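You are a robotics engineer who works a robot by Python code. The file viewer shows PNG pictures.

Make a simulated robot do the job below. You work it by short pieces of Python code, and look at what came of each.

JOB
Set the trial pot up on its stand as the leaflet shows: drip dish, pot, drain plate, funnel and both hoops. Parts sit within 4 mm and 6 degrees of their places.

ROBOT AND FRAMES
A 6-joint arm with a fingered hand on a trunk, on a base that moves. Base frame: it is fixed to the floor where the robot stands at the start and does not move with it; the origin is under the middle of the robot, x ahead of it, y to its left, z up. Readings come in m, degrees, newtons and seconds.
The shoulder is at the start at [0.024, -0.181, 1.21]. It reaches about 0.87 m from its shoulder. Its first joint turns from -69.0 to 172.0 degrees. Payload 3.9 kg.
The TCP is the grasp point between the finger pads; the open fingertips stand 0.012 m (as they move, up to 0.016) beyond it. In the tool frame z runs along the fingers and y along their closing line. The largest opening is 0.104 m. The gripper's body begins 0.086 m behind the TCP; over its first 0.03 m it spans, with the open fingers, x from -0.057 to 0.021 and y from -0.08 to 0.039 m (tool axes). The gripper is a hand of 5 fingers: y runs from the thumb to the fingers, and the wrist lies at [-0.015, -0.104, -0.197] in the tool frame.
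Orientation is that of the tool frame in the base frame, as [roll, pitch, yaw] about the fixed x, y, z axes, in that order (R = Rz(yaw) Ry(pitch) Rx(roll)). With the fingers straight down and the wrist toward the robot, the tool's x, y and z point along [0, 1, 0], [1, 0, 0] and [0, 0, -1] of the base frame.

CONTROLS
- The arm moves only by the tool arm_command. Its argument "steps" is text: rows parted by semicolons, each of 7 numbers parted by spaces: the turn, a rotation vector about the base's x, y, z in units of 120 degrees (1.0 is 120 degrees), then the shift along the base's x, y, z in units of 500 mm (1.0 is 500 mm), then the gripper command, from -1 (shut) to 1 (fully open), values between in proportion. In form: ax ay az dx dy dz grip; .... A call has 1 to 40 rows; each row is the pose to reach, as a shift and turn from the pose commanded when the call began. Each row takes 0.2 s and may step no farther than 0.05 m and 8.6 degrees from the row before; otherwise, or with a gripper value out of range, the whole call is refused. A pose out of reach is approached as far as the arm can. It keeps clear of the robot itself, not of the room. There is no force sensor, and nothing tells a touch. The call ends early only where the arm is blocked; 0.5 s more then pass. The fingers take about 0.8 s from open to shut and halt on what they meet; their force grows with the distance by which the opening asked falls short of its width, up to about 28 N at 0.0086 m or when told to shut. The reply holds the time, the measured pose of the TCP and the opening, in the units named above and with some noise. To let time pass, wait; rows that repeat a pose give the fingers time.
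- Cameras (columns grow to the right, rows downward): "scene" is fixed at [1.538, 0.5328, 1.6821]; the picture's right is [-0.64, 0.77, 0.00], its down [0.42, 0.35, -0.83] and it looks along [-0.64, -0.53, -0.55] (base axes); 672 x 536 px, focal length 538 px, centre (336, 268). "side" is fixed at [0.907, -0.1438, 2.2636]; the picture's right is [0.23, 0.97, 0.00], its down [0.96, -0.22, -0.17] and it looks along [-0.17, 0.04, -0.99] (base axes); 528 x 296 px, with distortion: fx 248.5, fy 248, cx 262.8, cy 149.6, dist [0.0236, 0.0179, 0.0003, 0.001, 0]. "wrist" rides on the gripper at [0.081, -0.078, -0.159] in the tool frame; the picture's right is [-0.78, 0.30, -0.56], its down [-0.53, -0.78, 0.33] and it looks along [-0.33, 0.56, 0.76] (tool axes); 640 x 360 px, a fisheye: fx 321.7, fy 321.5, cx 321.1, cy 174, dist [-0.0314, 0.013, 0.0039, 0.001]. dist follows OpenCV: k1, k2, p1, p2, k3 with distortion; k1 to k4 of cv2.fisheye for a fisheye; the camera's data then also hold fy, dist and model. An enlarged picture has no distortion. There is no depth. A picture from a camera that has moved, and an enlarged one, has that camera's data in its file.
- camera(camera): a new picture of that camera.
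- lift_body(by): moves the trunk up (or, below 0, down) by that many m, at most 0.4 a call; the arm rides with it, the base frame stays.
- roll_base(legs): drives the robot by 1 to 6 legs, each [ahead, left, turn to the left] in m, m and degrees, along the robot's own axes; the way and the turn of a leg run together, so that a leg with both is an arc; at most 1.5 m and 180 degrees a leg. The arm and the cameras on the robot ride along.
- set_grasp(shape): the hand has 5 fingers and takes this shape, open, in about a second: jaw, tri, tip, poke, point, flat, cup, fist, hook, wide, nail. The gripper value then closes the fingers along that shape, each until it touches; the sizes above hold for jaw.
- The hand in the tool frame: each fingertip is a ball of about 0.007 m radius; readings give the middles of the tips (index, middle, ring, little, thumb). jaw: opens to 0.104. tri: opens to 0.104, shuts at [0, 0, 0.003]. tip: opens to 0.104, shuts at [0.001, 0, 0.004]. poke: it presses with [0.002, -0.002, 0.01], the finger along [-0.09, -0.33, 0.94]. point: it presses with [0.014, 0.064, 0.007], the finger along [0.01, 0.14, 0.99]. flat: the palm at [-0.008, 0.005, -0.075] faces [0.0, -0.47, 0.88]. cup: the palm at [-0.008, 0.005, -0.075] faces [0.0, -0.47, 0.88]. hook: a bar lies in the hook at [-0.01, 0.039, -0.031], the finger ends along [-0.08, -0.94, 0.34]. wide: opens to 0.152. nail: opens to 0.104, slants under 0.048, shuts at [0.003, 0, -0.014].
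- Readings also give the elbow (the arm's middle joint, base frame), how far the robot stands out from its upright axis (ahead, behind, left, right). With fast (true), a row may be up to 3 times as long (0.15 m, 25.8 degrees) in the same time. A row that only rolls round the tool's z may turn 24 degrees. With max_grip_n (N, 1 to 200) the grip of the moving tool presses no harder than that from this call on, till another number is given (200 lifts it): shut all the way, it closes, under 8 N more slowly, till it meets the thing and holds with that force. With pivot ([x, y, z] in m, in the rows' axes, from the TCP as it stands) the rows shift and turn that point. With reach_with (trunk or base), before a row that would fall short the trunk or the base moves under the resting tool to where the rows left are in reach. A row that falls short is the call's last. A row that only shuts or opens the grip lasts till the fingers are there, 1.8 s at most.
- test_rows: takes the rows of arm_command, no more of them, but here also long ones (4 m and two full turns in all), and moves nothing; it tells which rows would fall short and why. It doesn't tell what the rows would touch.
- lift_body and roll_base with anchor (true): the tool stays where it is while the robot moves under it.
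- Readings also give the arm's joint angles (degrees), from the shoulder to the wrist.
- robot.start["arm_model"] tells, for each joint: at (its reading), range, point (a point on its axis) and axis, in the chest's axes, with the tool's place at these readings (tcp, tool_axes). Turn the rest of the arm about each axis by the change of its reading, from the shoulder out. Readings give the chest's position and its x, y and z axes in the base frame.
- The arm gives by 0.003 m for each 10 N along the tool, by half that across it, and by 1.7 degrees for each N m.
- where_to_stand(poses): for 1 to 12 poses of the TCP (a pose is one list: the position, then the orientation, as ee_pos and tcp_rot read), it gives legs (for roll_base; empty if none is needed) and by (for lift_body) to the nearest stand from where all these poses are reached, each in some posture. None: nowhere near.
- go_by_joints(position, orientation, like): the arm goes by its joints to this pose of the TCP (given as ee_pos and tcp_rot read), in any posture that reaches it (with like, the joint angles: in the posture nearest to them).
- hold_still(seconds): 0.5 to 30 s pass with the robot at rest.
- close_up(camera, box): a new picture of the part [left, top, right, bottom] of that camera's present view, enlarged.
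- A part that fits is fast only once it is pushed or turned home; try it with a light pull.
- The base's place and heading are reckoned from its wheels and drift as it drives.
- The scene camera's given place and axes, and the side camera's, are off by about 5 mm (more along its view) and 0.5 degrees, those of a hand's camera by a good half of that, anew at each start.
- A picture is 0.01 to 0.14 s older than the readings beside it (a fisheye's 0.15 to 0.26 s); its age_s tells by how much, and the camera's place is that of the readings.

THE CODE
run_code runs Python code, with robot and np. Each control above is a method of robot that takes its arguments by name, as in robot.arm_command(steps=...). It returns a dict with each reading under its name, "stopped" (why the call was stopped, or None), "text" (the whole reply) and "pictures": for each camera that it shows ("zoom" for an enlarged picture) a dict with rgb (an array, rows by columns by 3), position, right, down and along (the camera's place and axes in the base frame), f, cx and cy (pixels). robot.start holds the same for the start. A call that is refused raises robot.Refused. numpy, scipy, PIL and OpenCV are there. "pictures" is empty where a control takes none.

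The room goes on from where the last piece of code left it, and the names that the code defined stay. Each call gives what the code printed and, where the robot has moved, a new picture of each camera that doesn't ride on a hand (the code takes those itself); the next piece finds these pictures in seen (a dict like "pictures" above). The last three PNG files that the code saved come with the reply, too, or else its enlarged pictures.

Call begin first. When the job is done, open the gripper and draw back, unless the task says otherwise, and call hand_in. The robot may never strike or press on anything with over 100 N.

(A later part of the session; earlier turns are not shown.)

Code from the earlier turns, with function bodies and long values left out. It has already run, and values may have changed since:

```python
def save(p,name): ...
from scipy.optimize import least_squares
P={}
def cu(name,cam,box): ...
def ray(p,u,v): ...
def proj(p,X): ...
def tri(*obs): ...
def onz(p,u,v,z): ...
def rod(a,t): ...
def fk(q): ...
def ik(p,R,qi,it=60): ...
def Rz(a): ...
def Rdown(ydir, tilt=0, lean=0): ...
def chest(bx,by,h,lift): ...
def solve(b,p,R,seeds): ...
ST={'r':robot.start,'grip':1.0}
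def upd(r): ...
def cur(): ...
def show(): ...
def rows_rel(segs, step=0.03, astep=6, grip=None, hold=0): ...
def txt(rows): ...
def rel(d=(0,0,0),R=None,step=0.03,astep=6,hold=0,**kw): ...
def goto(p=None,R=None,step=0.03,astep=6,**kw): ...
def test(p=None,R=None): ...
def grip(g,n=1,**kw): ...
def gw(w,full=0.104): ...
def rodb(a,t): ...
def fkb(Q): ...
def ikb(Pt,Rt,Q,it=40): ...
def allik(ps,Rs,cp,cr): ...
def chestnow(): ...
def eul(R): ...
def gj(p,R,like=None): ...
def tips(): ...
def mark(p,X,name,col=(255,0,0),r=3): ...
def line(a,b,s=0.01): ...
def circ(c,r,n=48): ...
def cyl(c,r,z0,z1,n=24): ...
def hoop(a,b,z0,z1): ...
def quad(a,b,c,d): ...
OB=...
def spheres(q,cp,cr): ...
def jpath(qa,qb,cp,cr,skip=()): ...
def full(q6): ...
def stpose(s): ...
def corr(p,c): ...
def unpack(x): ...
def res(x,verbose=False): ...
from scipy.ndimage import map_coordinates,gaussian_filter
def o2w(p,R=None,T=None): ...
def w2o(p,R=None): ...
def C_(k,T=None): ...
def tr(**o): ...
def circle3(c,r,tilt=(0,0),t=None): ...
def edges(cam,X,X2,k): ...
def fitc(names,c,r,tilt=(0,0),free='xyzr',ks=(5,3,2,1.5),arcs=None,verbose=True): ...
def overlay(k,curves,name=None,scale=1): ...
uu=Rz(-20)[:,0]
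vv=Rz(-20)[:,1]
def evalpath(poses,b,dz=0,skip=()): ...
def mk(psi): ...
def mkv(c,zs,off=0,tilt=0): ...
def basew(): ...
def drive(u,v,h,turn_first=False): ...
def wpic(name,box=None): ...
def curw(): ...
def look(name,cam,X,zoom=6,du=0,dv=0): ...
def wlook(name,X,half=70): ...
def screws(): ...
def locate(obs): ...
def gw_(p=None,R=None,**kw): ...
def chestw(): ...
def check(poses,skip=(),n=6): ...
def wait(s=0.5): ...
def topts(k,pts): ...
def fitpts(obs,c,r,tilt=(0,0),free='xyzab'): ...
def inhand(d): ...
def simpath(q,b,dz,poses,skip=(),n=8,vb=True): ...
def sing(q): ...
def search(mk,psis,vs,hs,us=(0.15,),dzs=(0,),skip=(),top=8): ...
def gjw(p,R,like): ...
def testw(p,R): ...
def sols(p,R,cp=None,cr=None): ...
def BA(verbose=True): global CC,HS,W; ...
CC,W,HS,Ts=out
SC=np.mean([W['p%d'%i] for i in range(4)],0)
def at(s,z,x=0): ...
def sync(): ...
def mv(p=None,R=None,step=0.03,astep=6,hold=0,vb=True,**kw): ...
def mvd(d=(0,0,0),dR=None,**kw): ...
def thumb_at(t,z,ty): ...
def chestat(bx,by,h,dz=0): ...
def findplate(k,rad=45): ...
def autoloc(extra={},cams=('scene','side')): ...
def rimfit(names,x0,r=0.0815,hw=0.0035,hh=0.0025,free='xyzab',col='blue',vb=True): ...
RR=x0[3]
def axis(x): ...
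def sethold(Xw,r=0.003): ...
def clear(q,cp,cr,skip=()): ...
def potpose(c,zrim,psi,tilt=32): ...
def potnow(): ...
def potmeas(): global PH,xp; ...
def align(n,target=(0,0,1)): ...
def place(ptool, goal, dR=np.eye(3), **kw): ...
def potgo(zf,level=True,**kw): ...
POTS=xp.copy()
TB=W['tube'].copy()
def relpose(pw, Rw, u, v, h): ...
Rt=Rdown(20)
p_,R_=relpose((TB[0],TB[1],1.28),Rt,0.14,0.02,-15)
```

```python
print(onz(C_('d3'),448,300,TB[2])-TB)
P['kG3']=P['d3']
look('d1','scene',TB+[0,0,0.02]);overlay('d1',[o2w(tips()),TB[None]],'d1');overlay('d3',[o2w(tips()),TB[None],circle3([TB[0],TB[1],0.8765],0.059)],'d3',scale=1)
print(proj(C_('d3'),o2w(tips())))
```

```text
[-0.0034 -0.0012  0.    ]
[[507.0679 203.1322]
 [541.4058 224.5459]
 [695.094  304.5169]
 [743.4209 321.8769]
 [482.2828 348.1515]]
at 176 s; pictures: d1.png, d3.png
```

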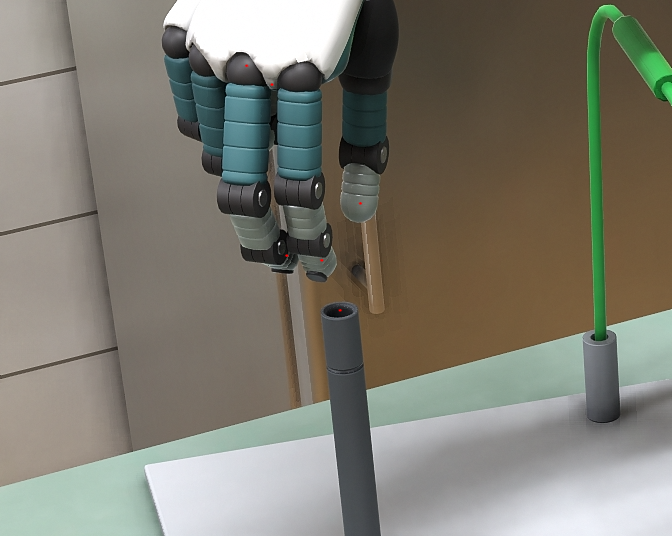

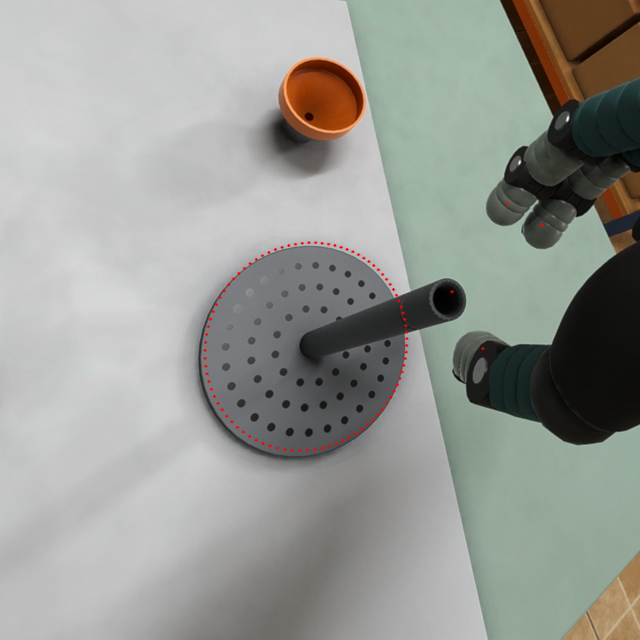

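```python
tg=TB+[-0.002,-0.0007,0];tg[2]=TB[2]-0.012
check([(tg,Rt)],skip=('tube',))
place(np.zeros(3),(tg[0],tg[1],1.06),step=0.01);place(np.zeros(3),tg,step=0.008);wait()
look('d1','scene',TB);wlook('d3',TB,80);overlay('d3',[o2w(tips()),TB[None],o2w(cur()[0])[None]],'d3');print(ST['r']['fingertips'])
```

```text
margin 28 (0.031, 'yellow') [ 59.   5.   0.  47.  26. -76. -38.]
world [ 0.7476 -0.415   1.061 ] err mm [ 0.2  0.8 -0.1] deg [ 0.22 -0.03 -0.03] q [ 60.   5.  50.  25. -80. -36.] open 0.035
world [ 0.7479 -0.4174  1.0311] err mm [ 0.6  0.9 -1.3] deg [ 0.13 -0.06 -0.03] q [ 58.   5.  48.  25. -76. -38.] open 0.035
[[0.0083, 0.0246, 0.0036], [-0.0076, 0.0253, 0.0039], [-0.0255, -0.0073, -0.0559], [-0.0367, -0.0077, -0.0624], [0.0, -0.0255, 0.0017]]
at 179 s; pictures: scene, side, d1.png, d3.png
```

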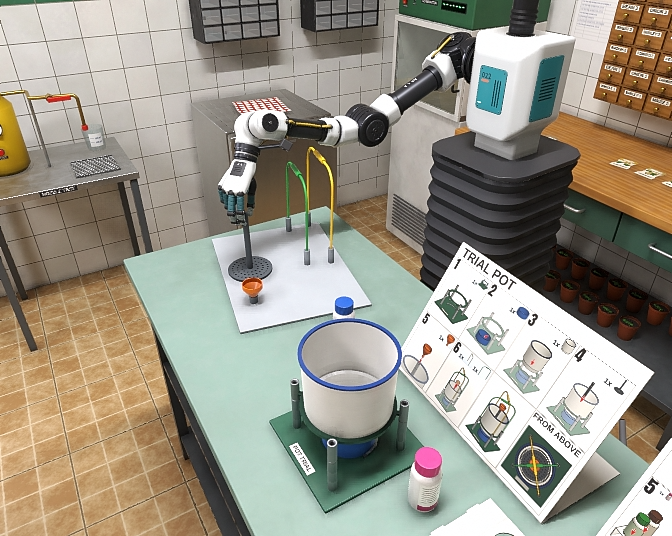

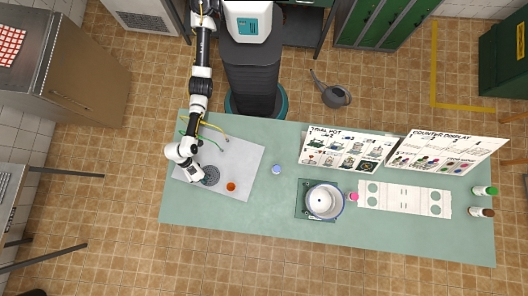

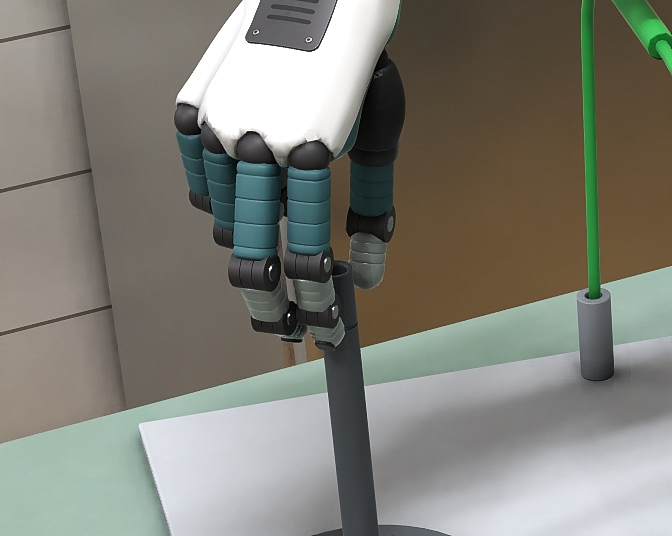

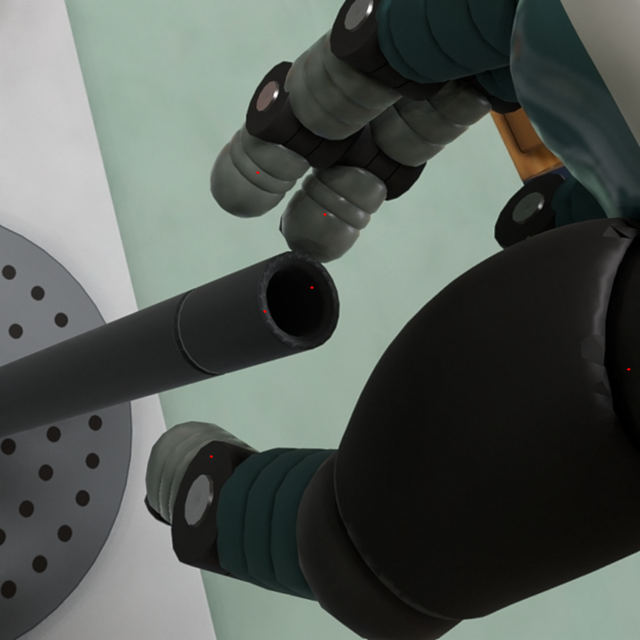

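```python
mvd((0.001,0.0003,0),step=0.002)
grip(-0.55,2,max_grip_n=20);grip(-1,3);print(ST['r']['opening'],ST['r']['fingertips'])
mvd((0,0,0.03),step=0.006);wait(1);print(ST['r']['opening'],ST['r']['fingertips'])
look('d1','scene',TB-[0,0,0.05],4.5);look('d2','side',TB-[0,0,0.12],6);wlook('d3',TB-[0,0,0.04],110);
```

```text
world [ 0.7478 -0.4184  1.0311] err mm [-0.6 -0.4 -1.3] deg [ 0.13 -0.06 -0.03] q [ 59.   5.  47.  25. -76. -38.] open 0.035
0.0074 [[0.009, 0.0099, 0.0045], [-0.0091, 0.0083, 0.0031], [-0.0242, -0.0069, -0.0613], [-0.0358, -0.0076, -0.0677], [0.0006, -0.0127, 0.0023]]
world [ 0.7484 -0.4185  1.0613] err mm [ 0.  -0.5 -1.1] deg [ 0.03 -0.09 -0.03] q [ 60.   5.  50.  25. -80. -36.] open 0.006
0.0061 [[0.009, 0.01, 0.0041], [-0.0115, 0.0076, 0.0036], [-0.0252, -0.0044, -0.0665], [-0.0371, -0.0058, -0.0706], [-0.0002, -0.0103, 0.0019]]
at 184 s; pictures: scene, side, d1.png, d2.png, d3.png
```

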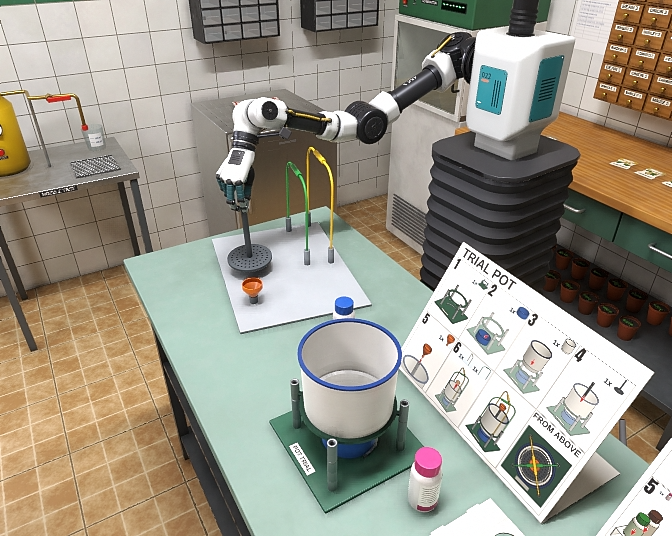

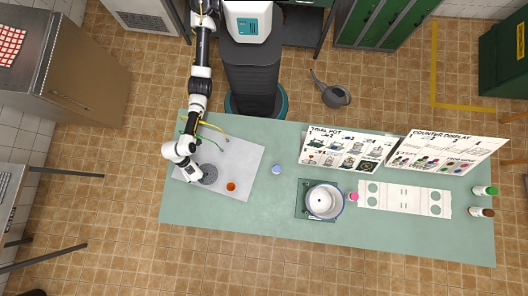

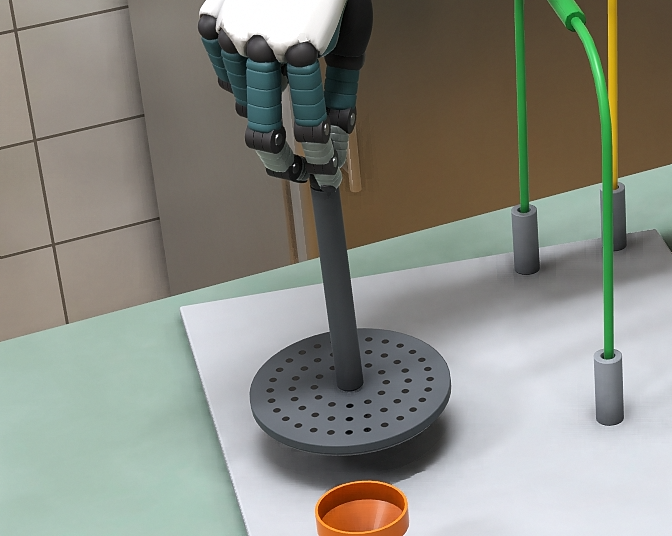

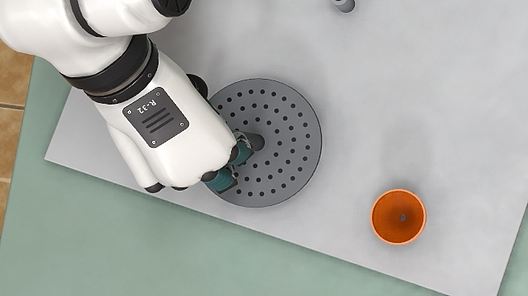

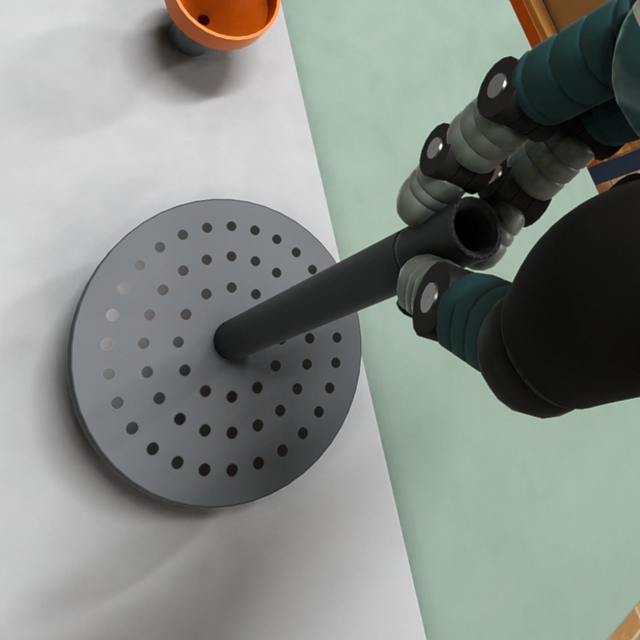

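```python
grip(-1,3,max_grip_n=12);print(ST['r']['opening'],ST['r']['fingertips'])
wait(3);print(ST['r']['opening'],ST['r']['fingertips'])
mvd((0,0,0.01),step=0.005);wait(2);print(ST['r']['opening'],ST['r']['fingertips'])
look('d1','scene',TB-[0,0,0.05],4.5);look('d2','side',TB-[0,0,0.12],6);wlook('d3',TB-[0,0,0.04],110);
```

```text
0.0071 [[0.009, 0.0075, 0.0031], [-0.0089, 0.0091, 0.0038], [-0.0252, -0.0044, -0.0665], [-0.0371, -0.0058, -0.0706], [-0.0016, -0.0114, 0.0024]]
0.0067 [[0.0086, 0.0089, 0.0039], [-0.0089, 0.0091, 0.0038], [-0.0252, -0.0044, -0.0665], [-0.0371, -0.0058, -0.0706], [-0.0016, -0.0114, 0.0024]]
world [ 0.7495 -0.4173  1.0707] err mm [ 1.2  0.7 -1.7] deg [ 0.13 -0.06 -0.03] q [ 61.   5.  50.  25. -81. -36.] open 0.0067
0.0061 [[0.0086, 0.0089, 0.0039], [-0.0089, 0.0091, 0.0038], [-0.0252, -0.0044, -0.0665], [-0.0371, -0.0058, -0.0706], [0.0, -0.0123, 0.0028]]
at 191 s; pictures: scene, side, d1.png, d2.png, d3.png
```

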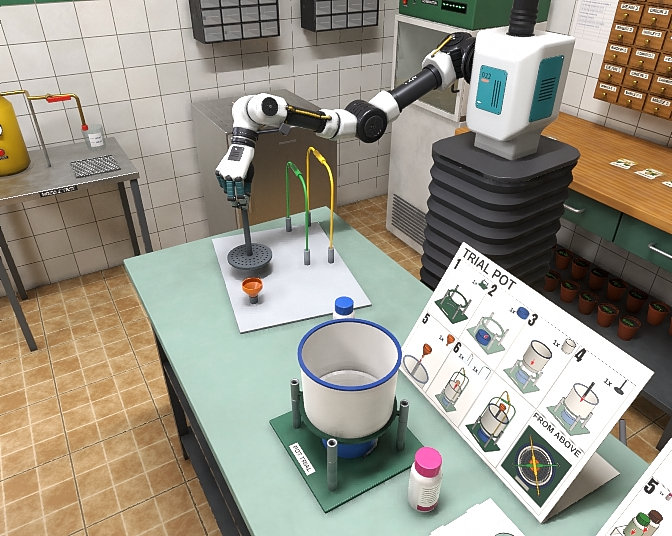

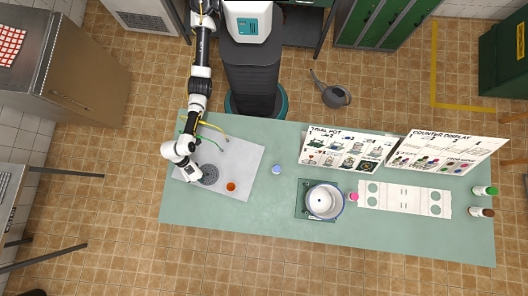

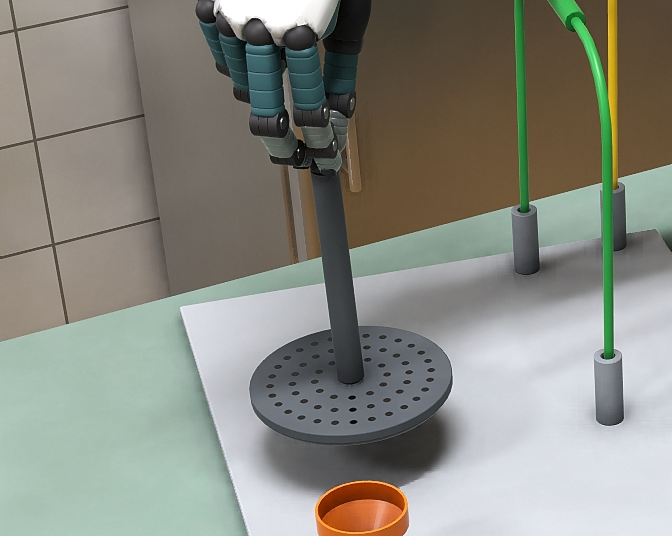

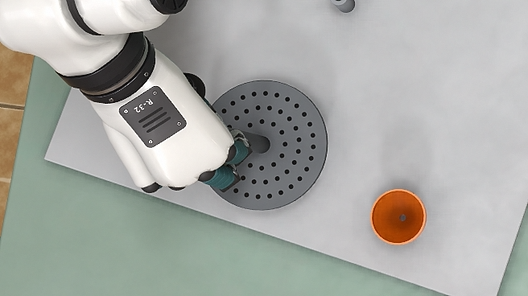

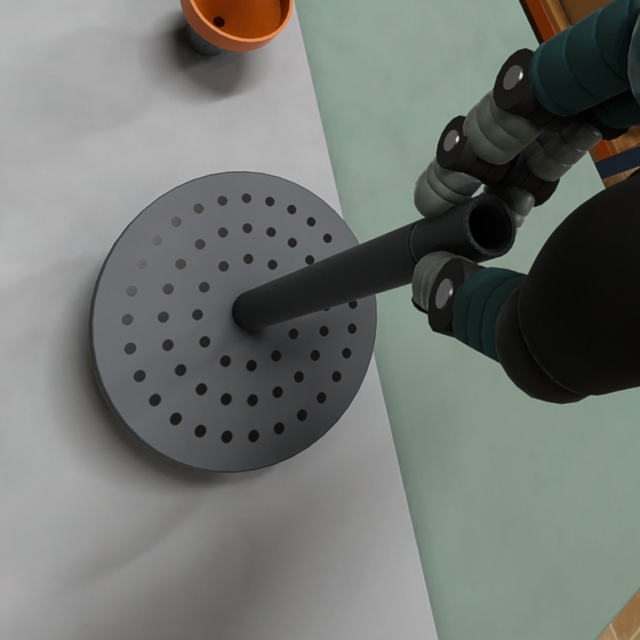

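```python
x=fitc(['c_dish','s_dish'],[TB[0],TB[1],0.8765],0.059,ks=(2,1.5));
x=fitpts({'d1':[(250,392),(452,372),(345,434),(375,326)],'d2':[(327,142),(264,80),(265,209)],'d3':[(93,325),(245,172),(235,471)]},[TB[0]+0.005,TB[1],0.917],0.059,free='xyzrab')
xq=fitc(['d1','d2','d3'],x[:3],x[3],x[4:],free='xyzrab',ks=(2,1.5));print(inhand(xq));top=xq[:3]+axis(xq)*(TB[2]-0.8765);print(top,proj(C_('d3'),top),curw()[0])
overlay('d1',[circle3(xq[:3],xq[3],xq[4:])],'d1');
```

```text
c [ 0.7491 -0.4166  0.8785] r 0.0597 tilt [0. 0.] n 202 med 0.27
pts fit [ 0.7449 -0.4183  0.9167  0.0594] tilt [-3.43 -1.73] res [ 0.6  0.4 -0.9  0.2  1.9 -0.9  1.   0.3 -1.3 -0.4]
c [ 0.7453 -0.4181  0.9162] r 0.0598 tilt [-3.52 -1.77] n 159 med 0.47
(array([ 0.0008, -0.0044,  0.1544]), array([ 0.0699, -0.0063, -0.9975]))
[ 0.7401 -0.4078  1.0836] [[450.9315 213.4441]] [ 0.7496 -0.4177  1.0706]
at 191 s; pictures: d1.png
```

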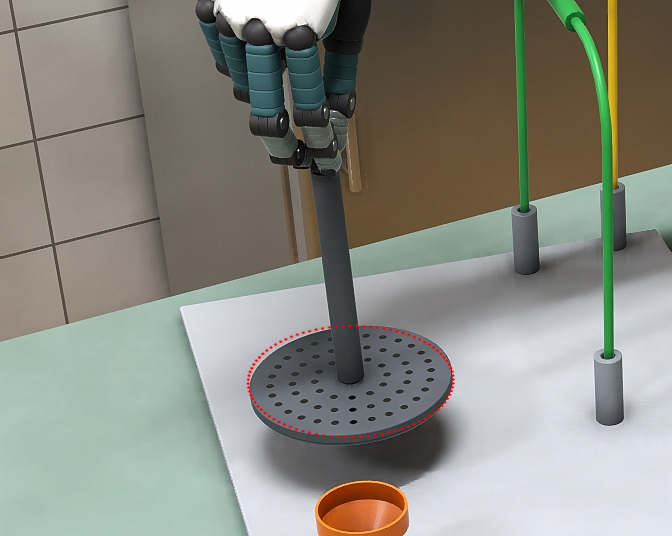

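```python
del OB['tube']
p,R=curw();QH=R.T@(xq[:3]-p);sethold(np.vstack([circle3(xq[:3]-[0,0,0.004],0.06),line(xq[:3],p,0.02)]),0.006)
def simdrive(q,a,b,turn_first=False,n=10,skip=()):
    a=np.array(a,float);b=np.array(b,float);mid=np.r_[a[:2],b[2]] if turn_first else np.r_[b[:2],a[2]];c=(9,'')
    for s0,s1 in[(a,mid),(mid,b)]:
        for s in np.linspace(0,1,n):
            u,v,h=s0+(s1-s0)*s;B=u*uu+v*vv;cp,cr=chestat(B[0],B[1],h);c=min(c,clear(q,cp,cr,skip))
    print('drive clearance',c,'ends at',cr@fk(np.array(q))[0]+cp)
def uvh(): b,h=basew();return np.array([b@uu,b@vv,h])
def qat(pw,Rw,q=None):
    cp,cr=chestw();q,e=ik(cr.T@(np.array(pw)-cp),cr.T@Rw,ST['r']['joint angles'] if q is None else q);assert e<1e-3;return q
goal=(0.15,0.22,33);Rs=Rdown(30);b=goal[0]*uu+goal[1]*vv
print([(round(m),c,round(sing(qs[0]),3),round(sing(qs[-1]),3)) for m,c,qs in evalpath(mkv(SC,(1.10,1.15,1.2,1.29))(30),(b[0],b[1],goal[2]),0,('pot',))])
p_,R_=relpose((SC[0],SC[1],1.29),Rs,*goal);print(p_)
check([((p[0],p[1],1.29),Rt),(p_,R_)]);q=qat(p_,R_,qat((p[0],p[1],1.29),Rt))
simdrive(q,uvh(),goal);simdrive(q,uvh(),goal,True)
```

```text
[(25, (0.023, 'h_posts'), np.float64(-0.066), np.float64(-0.047))]
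[ 0.6526 -0.6428  1.29  ]
margin 18 (0.061, 'h_funnel') [ 85.  23.   0.  39.  14. -89. -15.]
drive clearance (0.045, 'h_pot') ends at [1.0147 0.1254 1.2921]
drive clearance (0.045, 'h_pot') ends at [1.0147 0.1254 1.2921]
at 191 s; pictures: none, as the robot has not moved
```

```python
mv((p[0],p[1],1.29),Rt,step=0.02)
simdrive(ST['r']['joint angles'],uvh(),(0.15,0.22,-5));r=drive(0.15,0.22,-5);sync()
p_,R_=relpose((SC[0],SC[1],1.29),Rs,*goal)
assert check([(p_,R_)]);mv(p_,R_,step=0.02,astep=4)
simdrive(ST['r']['joint angles'],uvh(),goal);r=drive(*goal);sync();wait(1);print(ST['r']['fingertips'])
autoloc();p,R=curw()
look('d1','scene',p-[0,0,0.13],2.8);look('d2','side',p-[0,0,0.15],5);wlook('d3',p-[0,0,0.1],120);
```

```text
world [ 0.7494 -0.4173  1.289 ] err mm [-0.1  0.4 -1. ] deg [ 0.32  0.01 -0.03] q [ 86.   4.  41.  23. -96. -31.] open 0.0061
drive clearance (0.088, 'h_green') ends at [ 0.8842 -0.1155  1.2934]
t 196.3 pos [0.8879, -0.1184, 1.2895] rot [-179.9, 0.1, 120.6] open 0.006 q [86.0, 4.4, 0.0, 40.4, 23.0, -95.7, -31.3] elbow [0.5431, -0.0801, 1.354] base [0.2168, 0.152, -4.8] trunk [-0.449, 0.009]
base u,v,h 0.1476 0.2195 -4.43
margin 18 (0.143, 'h_green') [ 85.  23.   0.  40.  14. -90. -15.]
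world [ 0.8314 -0.3509  1.2888] err mm [ 0.8 -2.  -1.2] deg [ 0.09 -0.11 -0.1 ] q [ 84.  22.  42.  13. -90. -14.] open 0.0066
drive clearance (0.047, 'h_pot') ends at [1.0111 0.1313 1.2944]
t 202.8 pos [1.017, 0.125, 1.2884] rot [179.9, -0.1, 119.9] open 0.0067 q [84.2, 22.4, 0.0, 41.6, 13.3, -90.3, -14.4] elbow [0.6514, 0.0656, 1.3442] base [0.22, 0.1549, 32.8] trunk [-0.449, 0.009]
base u,v,h 0.1496 0.2233 33.17
[[0.0086, 0.0089, 0.0039], [-0.0079, 0.0084, 0.0042], [-0.0252, -0.0044, -0.0665], [-0.0371, -0.0058, -0.0706], [0.0, -0.0123, 0.0028]]
L_scene shift [8.  0.5] score 0.76
L_side shift [ 3.4 -0.3] score 0.41
L_scene [[-0.1, -0.0], [0.0, -0.0], [-0.0, 0.0], [0.1, 0.0]]
T [-0.0031  0.0044  0.3415] tcp moved [-0.0009  0.0015  0.    ]
at 204 s; pictures: scene, side, d1.png, d2.png, d3.png
```

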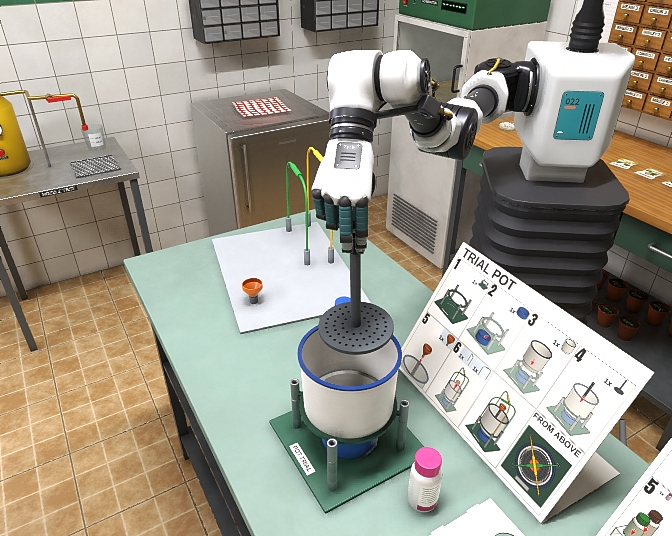

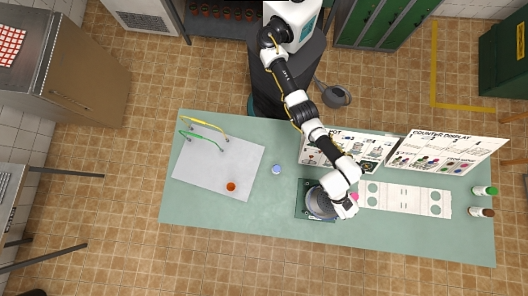

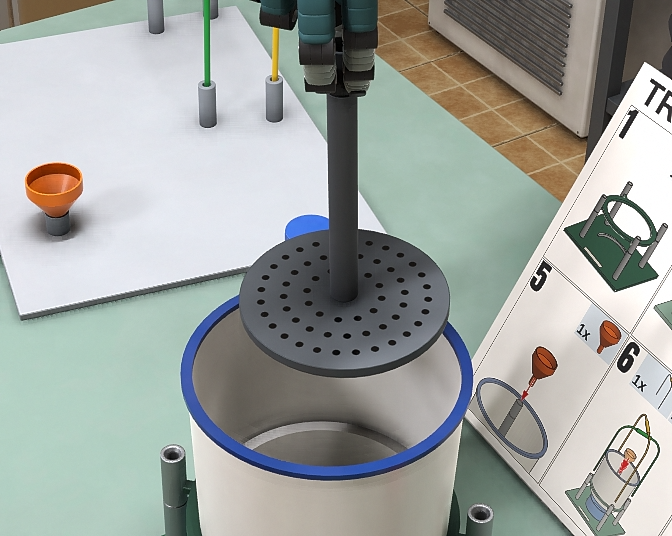

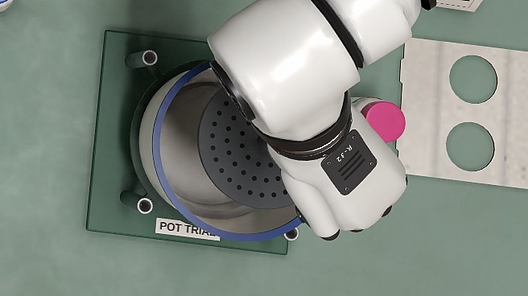

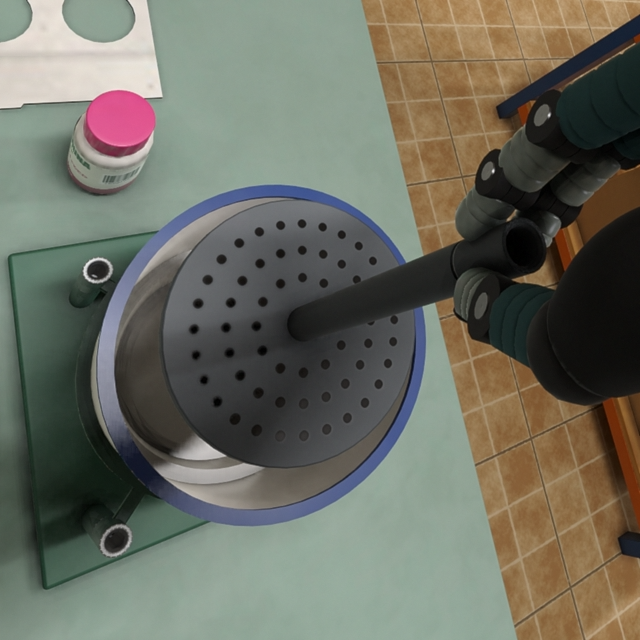

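```python
ds,_=findplate('L_scene');dd,_=findplate('L_side')
locate({'L_scene':ds,'L_side':dd,'d3':dict(p0=(116,540),p1=(97,270))})
print('pot via wrist');rimfit(['d3'],POTS,r=RR,free='xy')
p,R=curw()
x=fitpts({'d1':[(239,299),(450,299),(345,368)],'d2':[(199,150),(262,209)],'d3':[(163,345),(290,196),(285,468)]},p+R@QH,0.0597,free='xyz')
print(tr(d1=(343,294),d3=(301,324)),p)
print('top',onz(C_('d3'),525,246,x[2]+0.166))
```

```text
L_scene shift [-0.  0.] score 0.79
L_side shift [1.2 2. ] score 0.43
L_scene [[-0.6, 1.8], [-0.4, 1.8], [-0.7, 1.9], [-0.5, 2.0]]
L_side [[0.3, -0.5], [0.3, -0.5], [0.2, -0.5], [0.2, -0.5]]
d3 [[3.4, -3.2], [0.5, -1.2]]
T [-0.0022  0.0055  0.3077] tcp moved [0.0009 0.0006 0.    ]
pot via wrist
rim [1.0121 0.1292 1.08  ] r 0.0818 tilt [0.21 0.02] n [84] med 0.21
pts fit [1.0075 0.1366 1.136  0.0597] tilt [0. 0.] res [-2.3  0.7  1.3 -1.2 -1.  -2.6  0.1  1.9]
(array([1.0064, 0.136 , 1.1354]), [0.0001, 0.0001]) [1.0141 0.1361 1.288 ]
top [1.0143 0.135  1.302 ]
at 204 s; pictures: none, as the robot has not moved
```

```python
def blobs(k,x,rmin=0.015,rmax=0.056):
    cam=C_(k);g=np.asarray(cam['rgb'],float).mean(2);uv=proj(cam,circle3(x[:3],0.05,x[4:]));sc=np.ptp(uv,axis=0).max()/0.1
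    s=sc*0.002/1.6;lg=np.log(g+5);d=gaussian_filter(lg,s*2.2)-gaussian_filter(lg,s*0.8)
    from scipy.ndimage import maximum_filter
    m=(d==maximum_filter(d,int(s*4)|1))&(d>0.06);ys,xs=np.where(m);out=[];n=axis(x)
    for u,v in zip(xs,ys):
        if not(3<u<g.shape[1]-4 and 3<v<g.shape[0]-4): continue
        o,dr=ray(cam,u,v);X=o+dr*((x[:3]-o)@n)/(dr@n)
        if rmin<np.linalg.norm(X-x[:3])<rmax:
            h=max(1,int(s));Hs=np.array([[d[v,u+h]-2*d[v,u]+d[v,u-h],(d[v+h,u+h]+d[v-h,u-h]-d[v+h,u-h]-d[v-h,u+h])/4],[0,d[v+h,u]-2*d[v,u]+d[v-h,u]]]) if h<4 or (h<u<g.shape[1]-h and h<v<g.shape[0]-h) else None
            if Hs is None: continue
            Hs[1,0]=Hs[0,1];ev=np.linalg.eigvalsh(Hs)
            if ev[1]<0 and ev[1]/ev[0]>0.3:
                sub=lambda a,b,c:0.5*(a-c)/(a-2*b+c);out.append((u+sub(*d[v,u-1:u+2]),v+sub(*d[v-1:v+2,u])))
    return out
x0=np.array([0.7491,-0.4166,0.8785,0.06,0,0]);b=blobs('s_dish',x0);rr=np.sort([np.linalg.norm(onz(C_('s_dish'),*uv,0.8785)-x0[:3]) for uv in b]);print(rr.round(4))
```

```text
[0.0206 0.0207 0.0208 0.0208 0.021  0.0211 0.0212 0.0214 0.0215 0.0217
 0.0218 0.0335 0.0336 0.0336 0.0337 0.0337 0.0337 0.0338 0.0338 0.0338
 0.0342 0.0342 0.0342 0.0342 0.0345 0.0345 0.0345 0.0346 0.0347 0.0347
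 0.0367 0.042  0.0421 0.0465 0.0466 0.0466 0.0466 0.0466 0.0467 0.0467
 0.0468 0.0468 0.0468 0.0468 0.0468 0.0469 0.047  0.0471 0.0471 0.0471
 0.0473 0.0473 0.0475 0.0475 0.0475 0.0476 0.0476 0.0477 0.0477 0.0478]
at 204 s; pictures: none, as the robot has not moved
```

```python
RINGS=np.array([0.0212,0.034,0.0471])
def holefit(names,x0,free='xyz',vb=True):
    x=np.array(x0,float);idx=[i for i,ch in enumerate('xyzrab') if ch in free]
    rays=[ray(C_(k),*uv) for k in names for uv in blobs(k,x,0.012,0.058)];O=np.array([r[0] for r in rays]);D=np.array([r[1] for r in rays])
    def f(y):
        z=x.copy();z[idx]=y;n=axis(z);X=O+D*(((z[:3]-O)@n)/(D@n))[:,None];r=np.linalg.norm(X-z[:3],axis=1);e=r[:,None]-RINGS;return e[np.arange(len(e)),np.abs(e).argmin(1)]*1000
    best=None
    for dx in(-0.004,0,0.004):
        for dy in(-0.004,0,0.004):
            y=x[idx].copy();y[0]+=dx;y[1]+=dy;s=least_squares(f,y,loss='cauchy',f_scale=0.6,x_scale=0.01)
            if best is None or s.cost<best.cost: best=s
    x[idx]=best.x
    if vb: print('holes',names,x[:3],'off mm',((x[:3]-SC)*1000)[:2].round(1),'tilt',np.degrees(x[4:]).round(1),'inl',int((np.abs(best.fun)<0.7).sum()),'/',len(O))
    return x
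xq=np.array([1.007,0.1363,1.1355,0.06,np.radians(0.4),np.radians(2.5)]);xq=holefit(['d1','d2','d3'],xq);holefit(['d1','d2','d3'],xq,'xyzab')
p,R=curw();QH=R.T@(xq[:3]-p);n=np.array([1.0143,0.135,1.302])-xq[:3];n/=np.linalg.norm(n);QN=R.T@n
place(QH,(SC[0],SC[1],1.125),align(n),step=0.005,astep=1);place(QH,(SC[0],SC[1],1.05),step=0.012);wait(1)
def platemeas(names=('d1','d2','d3')):
    global xq,QH
    p,R=curw();c=p+R@QH;n=R@QN
    look('d1','scene',c+[0,0,0.04],3.3);look('d2','side',c,6);wlook('d3',c+[0,0,0.06],110)
    xq=holefit(list(names),np.r_[c,0.06,-n[1],n[0]]);QH=R.T@(xq[:3]-p);print('QH',QH,'tcp off',((p-SC)*1000)[:2].round(1))
platemeas()
```

```text
holes ['d1', 'd2', 'd3'] [1.0068 0.1364 1.1361] off mm [-6.   6.8] tilt [0.4 2.5] inl 124 / 144
holes ['d1', 'd2', 'd3'] [1.0068 0.1365 1.1362] off mm [-6.   6.9] tilt [-0.3  2.8] inl 127 / 145
world [1.014  0.1284 1.2773] err mm [ 0.7 -2.1 -0.1] deg [-0.01  0.09 -0.18] q [ 78.  24.  50.  15. -91. -14.] open 0.0067
world [1.0121 0.133  1.2021] err mm [-0.6  0.2 -0.1] deg [-0.01  0.09 -0.08] q [ 67.  24.  58.  18. -87. -12.] open 0.0067
holes ['d1', 'd2', 'd3'] [1.0101 0.1312 1.0492] off mm [-2.7  1.6] tilt [0.1 0.1] inl 105 / 143
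QH [ 0.0035 -0.008   0.1529] tcp off [-0.7  3.4]
at 208 s; pictures: scene, side, d1.png, d2.png, d3.png
```

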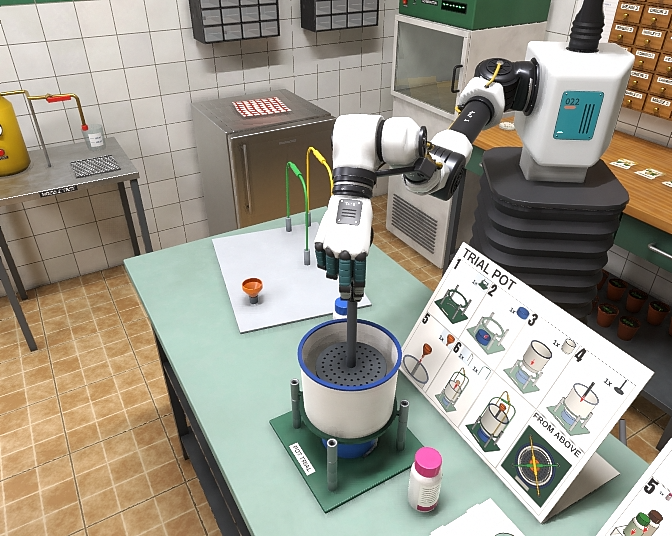

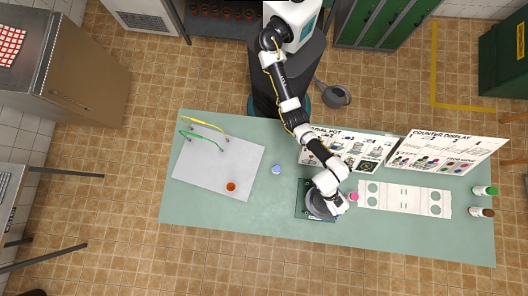

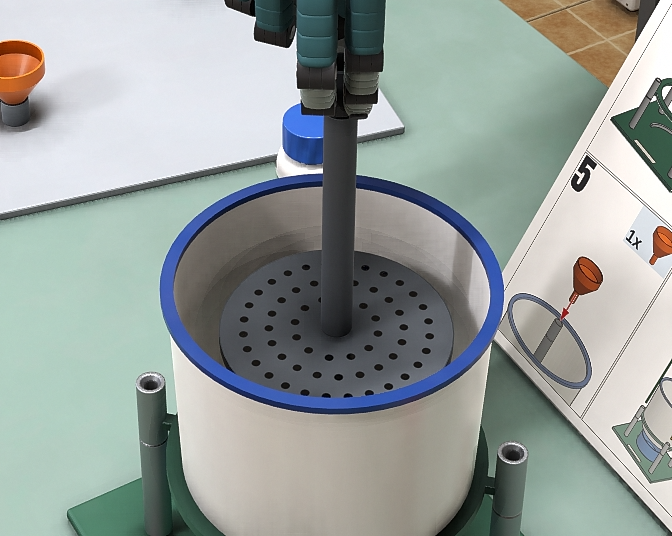

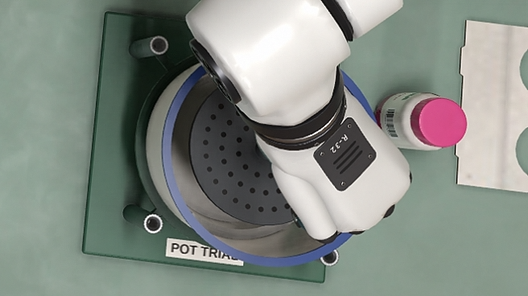

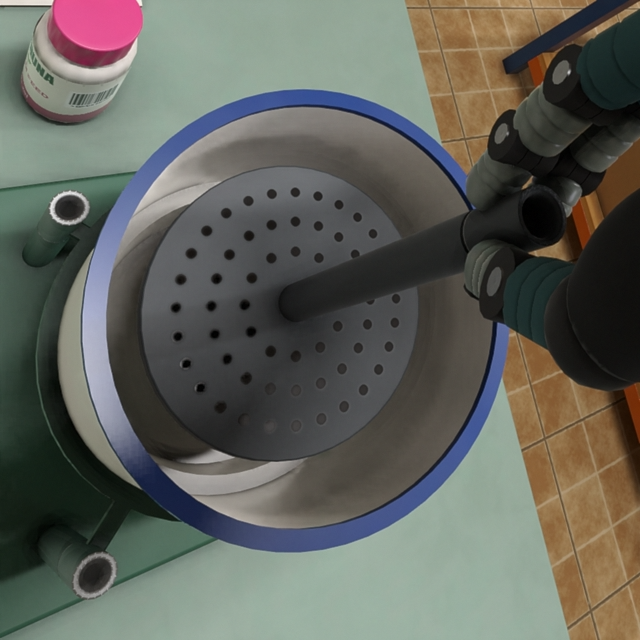

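```python
check([((SC[0],SC[1],1.10),curw()[1])],skip=('pot','posts'))
TGT=(SC+POTS[:3])/2
place(QH,(TGT[0],TGT[1],0.99),step=0.01);wait(0.8);platemeas()
holefit(['d3'],xq,'xy');holefit(['d2'],xq,'xy');rimfit(['d3'],POTS,r=RR,free='xy');
```

```text
margin 30 (0.047, 'leaf') [ 55.  25.   0.  58.  22. -76. -12.]
world [1.0158 0.1311 1.1438] err mm [ 0.3 -0.4  0.8] deg [ 0.07  0.14 -0.08] q [ 60.  25.  58.  20. -81. -12.] open 0.0067
holes ['d1', 'd2', 'd3'] [1.0124 0.1301 0.9907] off mm [-0.4  0.5] tilt [-0.   0.1] inl 68 / 100
QH [ 0.0053 -0.0087  0.153 ] tcp off [3.  1.3]
holes ['d3'] [1.0124 0.1298 0.9907] off mm [-0.4  0.2] tilt [-0.   0.1] inl 51 / 52
holes ['d2'] [1.0134 0.132  0.9907] off mm [0.6 2.4] tilt [-0.   0.1] inl 25 / 29
rim [1.0123 0.1285 1.08  ] r 0.0818 tilt [0.21 0.02] n [85] med 1.25
at 210 s; pictures: scene, side, d1.png, d2.png, d3.png
```

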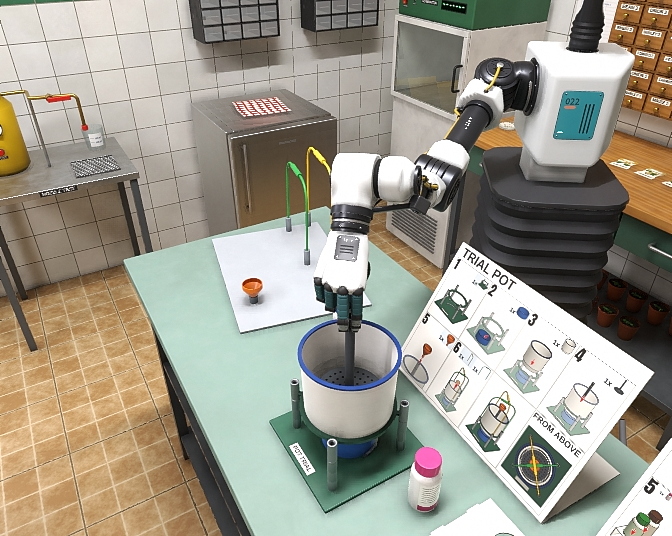

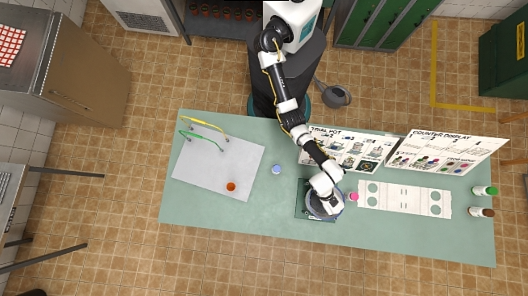

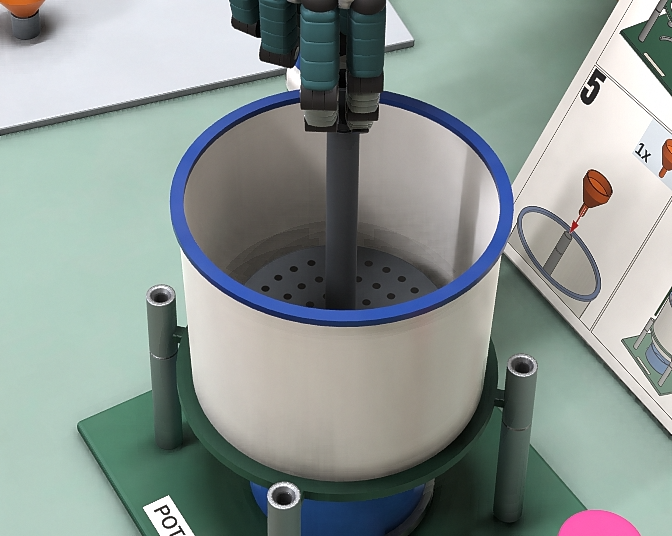

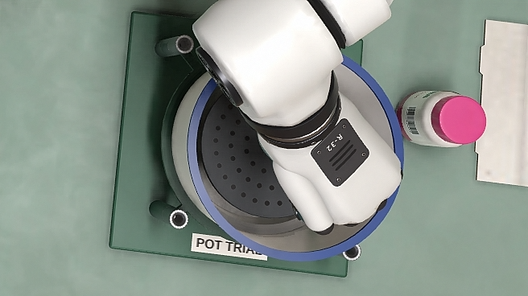

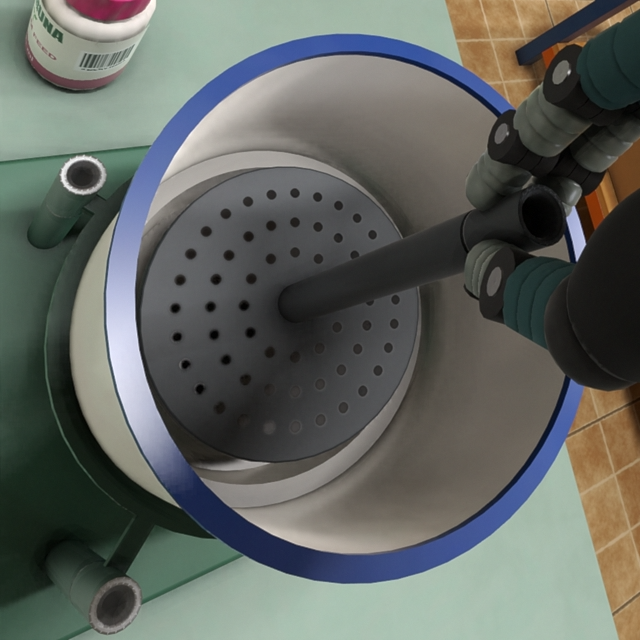

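```python
mvd((-0.0003,-0.0016,-0.033),step=0.006);wait(0.8);platemeas()
holefit(['d3'],xq,'xy');holefit(['d2'],xq,'xy');rimfit(['d3'],POTS,r=RR,free='xy');rimfit(['d1','d2'],POTS,r=RR,free='xy');
```

```text
world [1.0158 0.1303 1.1109] err mm [0.6 0.4 0.9] deg [ 0.07  0.14 -0.08] q [ 57.  25.  58.  21. -77. -12.] open 0.0067
holes ['d1', 'd2', 'd3'] [1.0124 0.13   0.9584] off mm [-0.4  0.4] tilt [0.1 0.1] inl 65 / 89
QH [ 0.0052 -0.0084  0.1524] tcp off [3.  0.9]
holes ['d3'] [1.0124 0.1298 0.9584] off mm [-0.4  0.2] tilt [0.1 0.1] inl 51 / 55
holes ['d2'] [1.013  0.1309 0.9584] off mm [0.2 1.3] tilt [0.1 0.1] inl 24 / 31
rim [1.013 0.129 1.08 ] r 0.0818 tilt [0.21 0.02] n [57] med 0.30
rim [1.0129 0.1303 1.08  ] r 0.0818 tilt [0.21 0.02] n [103, 95] med 0.31
at 213 s; pictures: scene, side, d1.png, d2.png, d3.png
```

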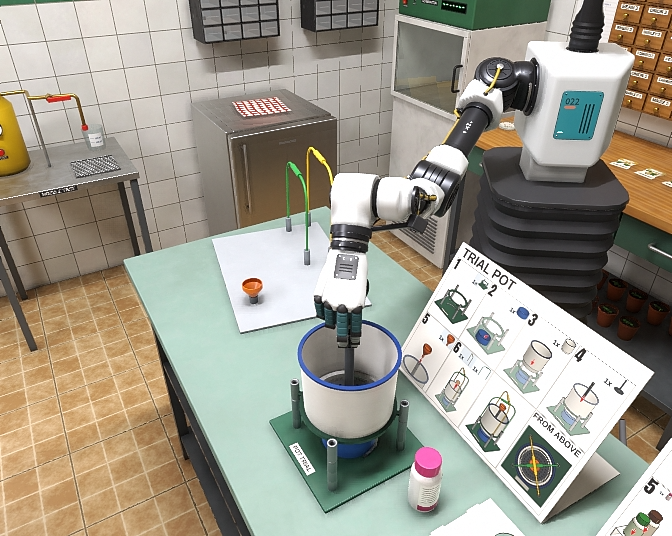

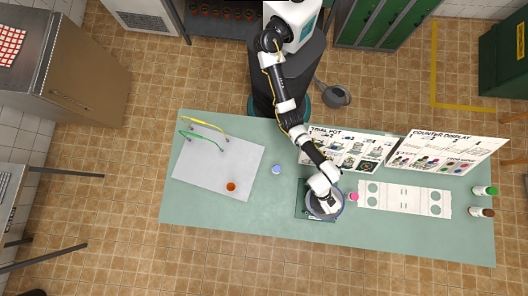

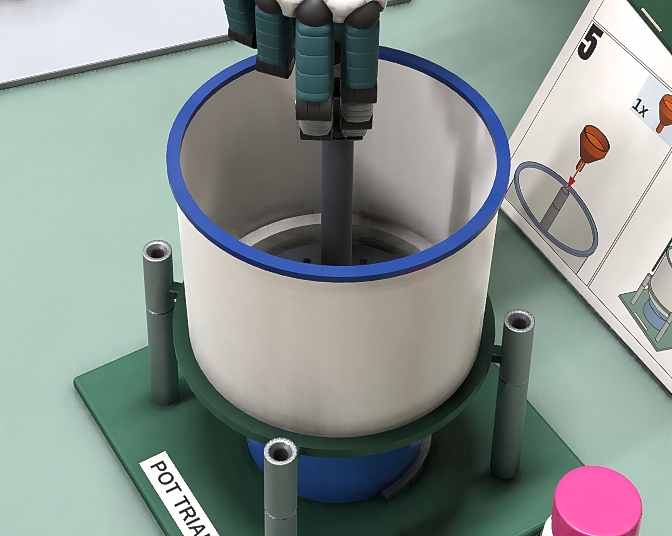

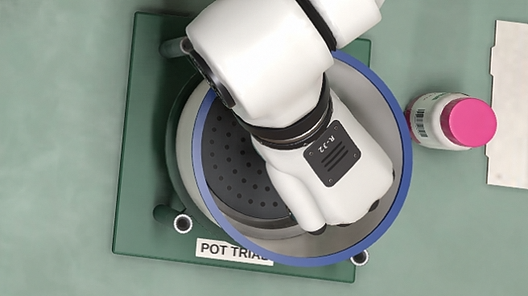

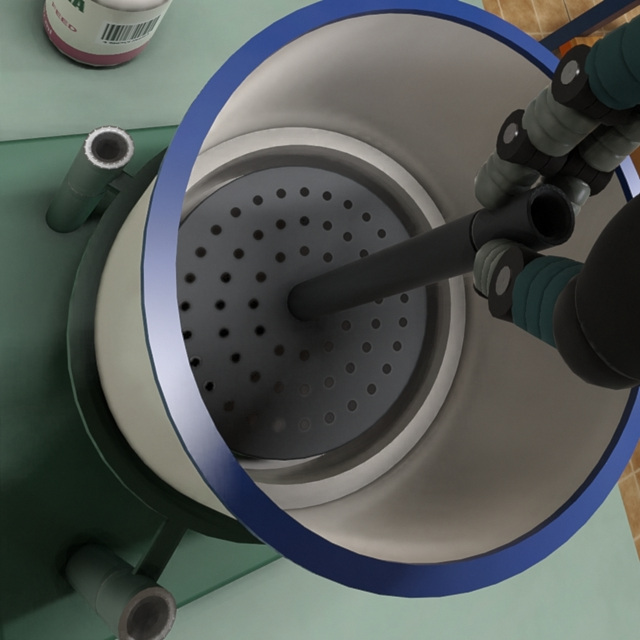

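```python
mvd((0.0002,-0.001,-0.009),step=0.003);wait();platemeas();holefit(['d2'],xq,'xy')
mvd((0,0,-0.003),step=0.0015);wait();platemeas();holefit(['d2'],xq,'xy');print(ST['r']['fingertips'])
```

```text
world [1.0152 0.1277 1.101 ] err mm [-0.3 -1.2  0. ] deg [-0.01  0.09 -0.08] q [ 56.  25.  57.  21. -76. -12.] open 0.0067
holes ['d1', 'd2', 'd3'] [1.0115 0.1275 0.9513] off mm [-1.3 -2.1] tilt [0.1 0.1] inl 51 / 78
QH [ 0.0056 -0.0074  0.1479] tcp off [ 1.5 -2.5]
holes ['d2'] [1.0121 0.1284 0.9513] off mm [-0.7 -1.3] tilt [0.1 0.1] inl 23 / 27
world [1.0151 0.1279 1.0985] err mm [-0.4 -1.   0.5] deg [-0.01  0.09 -0.08] q [ 56.  25.  57.  21. -76. -12.] open 0.0067
holes ['d1', 'd2', 'd3'] [1.0114 0.1265 0.946 ] off mm [-1.4 -3.1] tilt [0.1 0.1] inl 50 / 78
QH [ 0.0045 -0.0092  0.1521] tcp off [ 2.3 -1.6]
holes ['d2'] [1.0126 0.1297 0.946 ] off mm [-0.2  0.1] tilt [0.1 0.1] inl 23 / 28
[[0.0093, 0.0079, 0.0044], [-0.0079, 0.0084, 0.0042], [-0.0252, -0.0044, -0.0665], [-0.0371, -0.0058, -0.0706], [0.0, -0.0123, 0.0028]]
at 216 s; pictures: scene, side, d1.png, d2.png, d3.png
```

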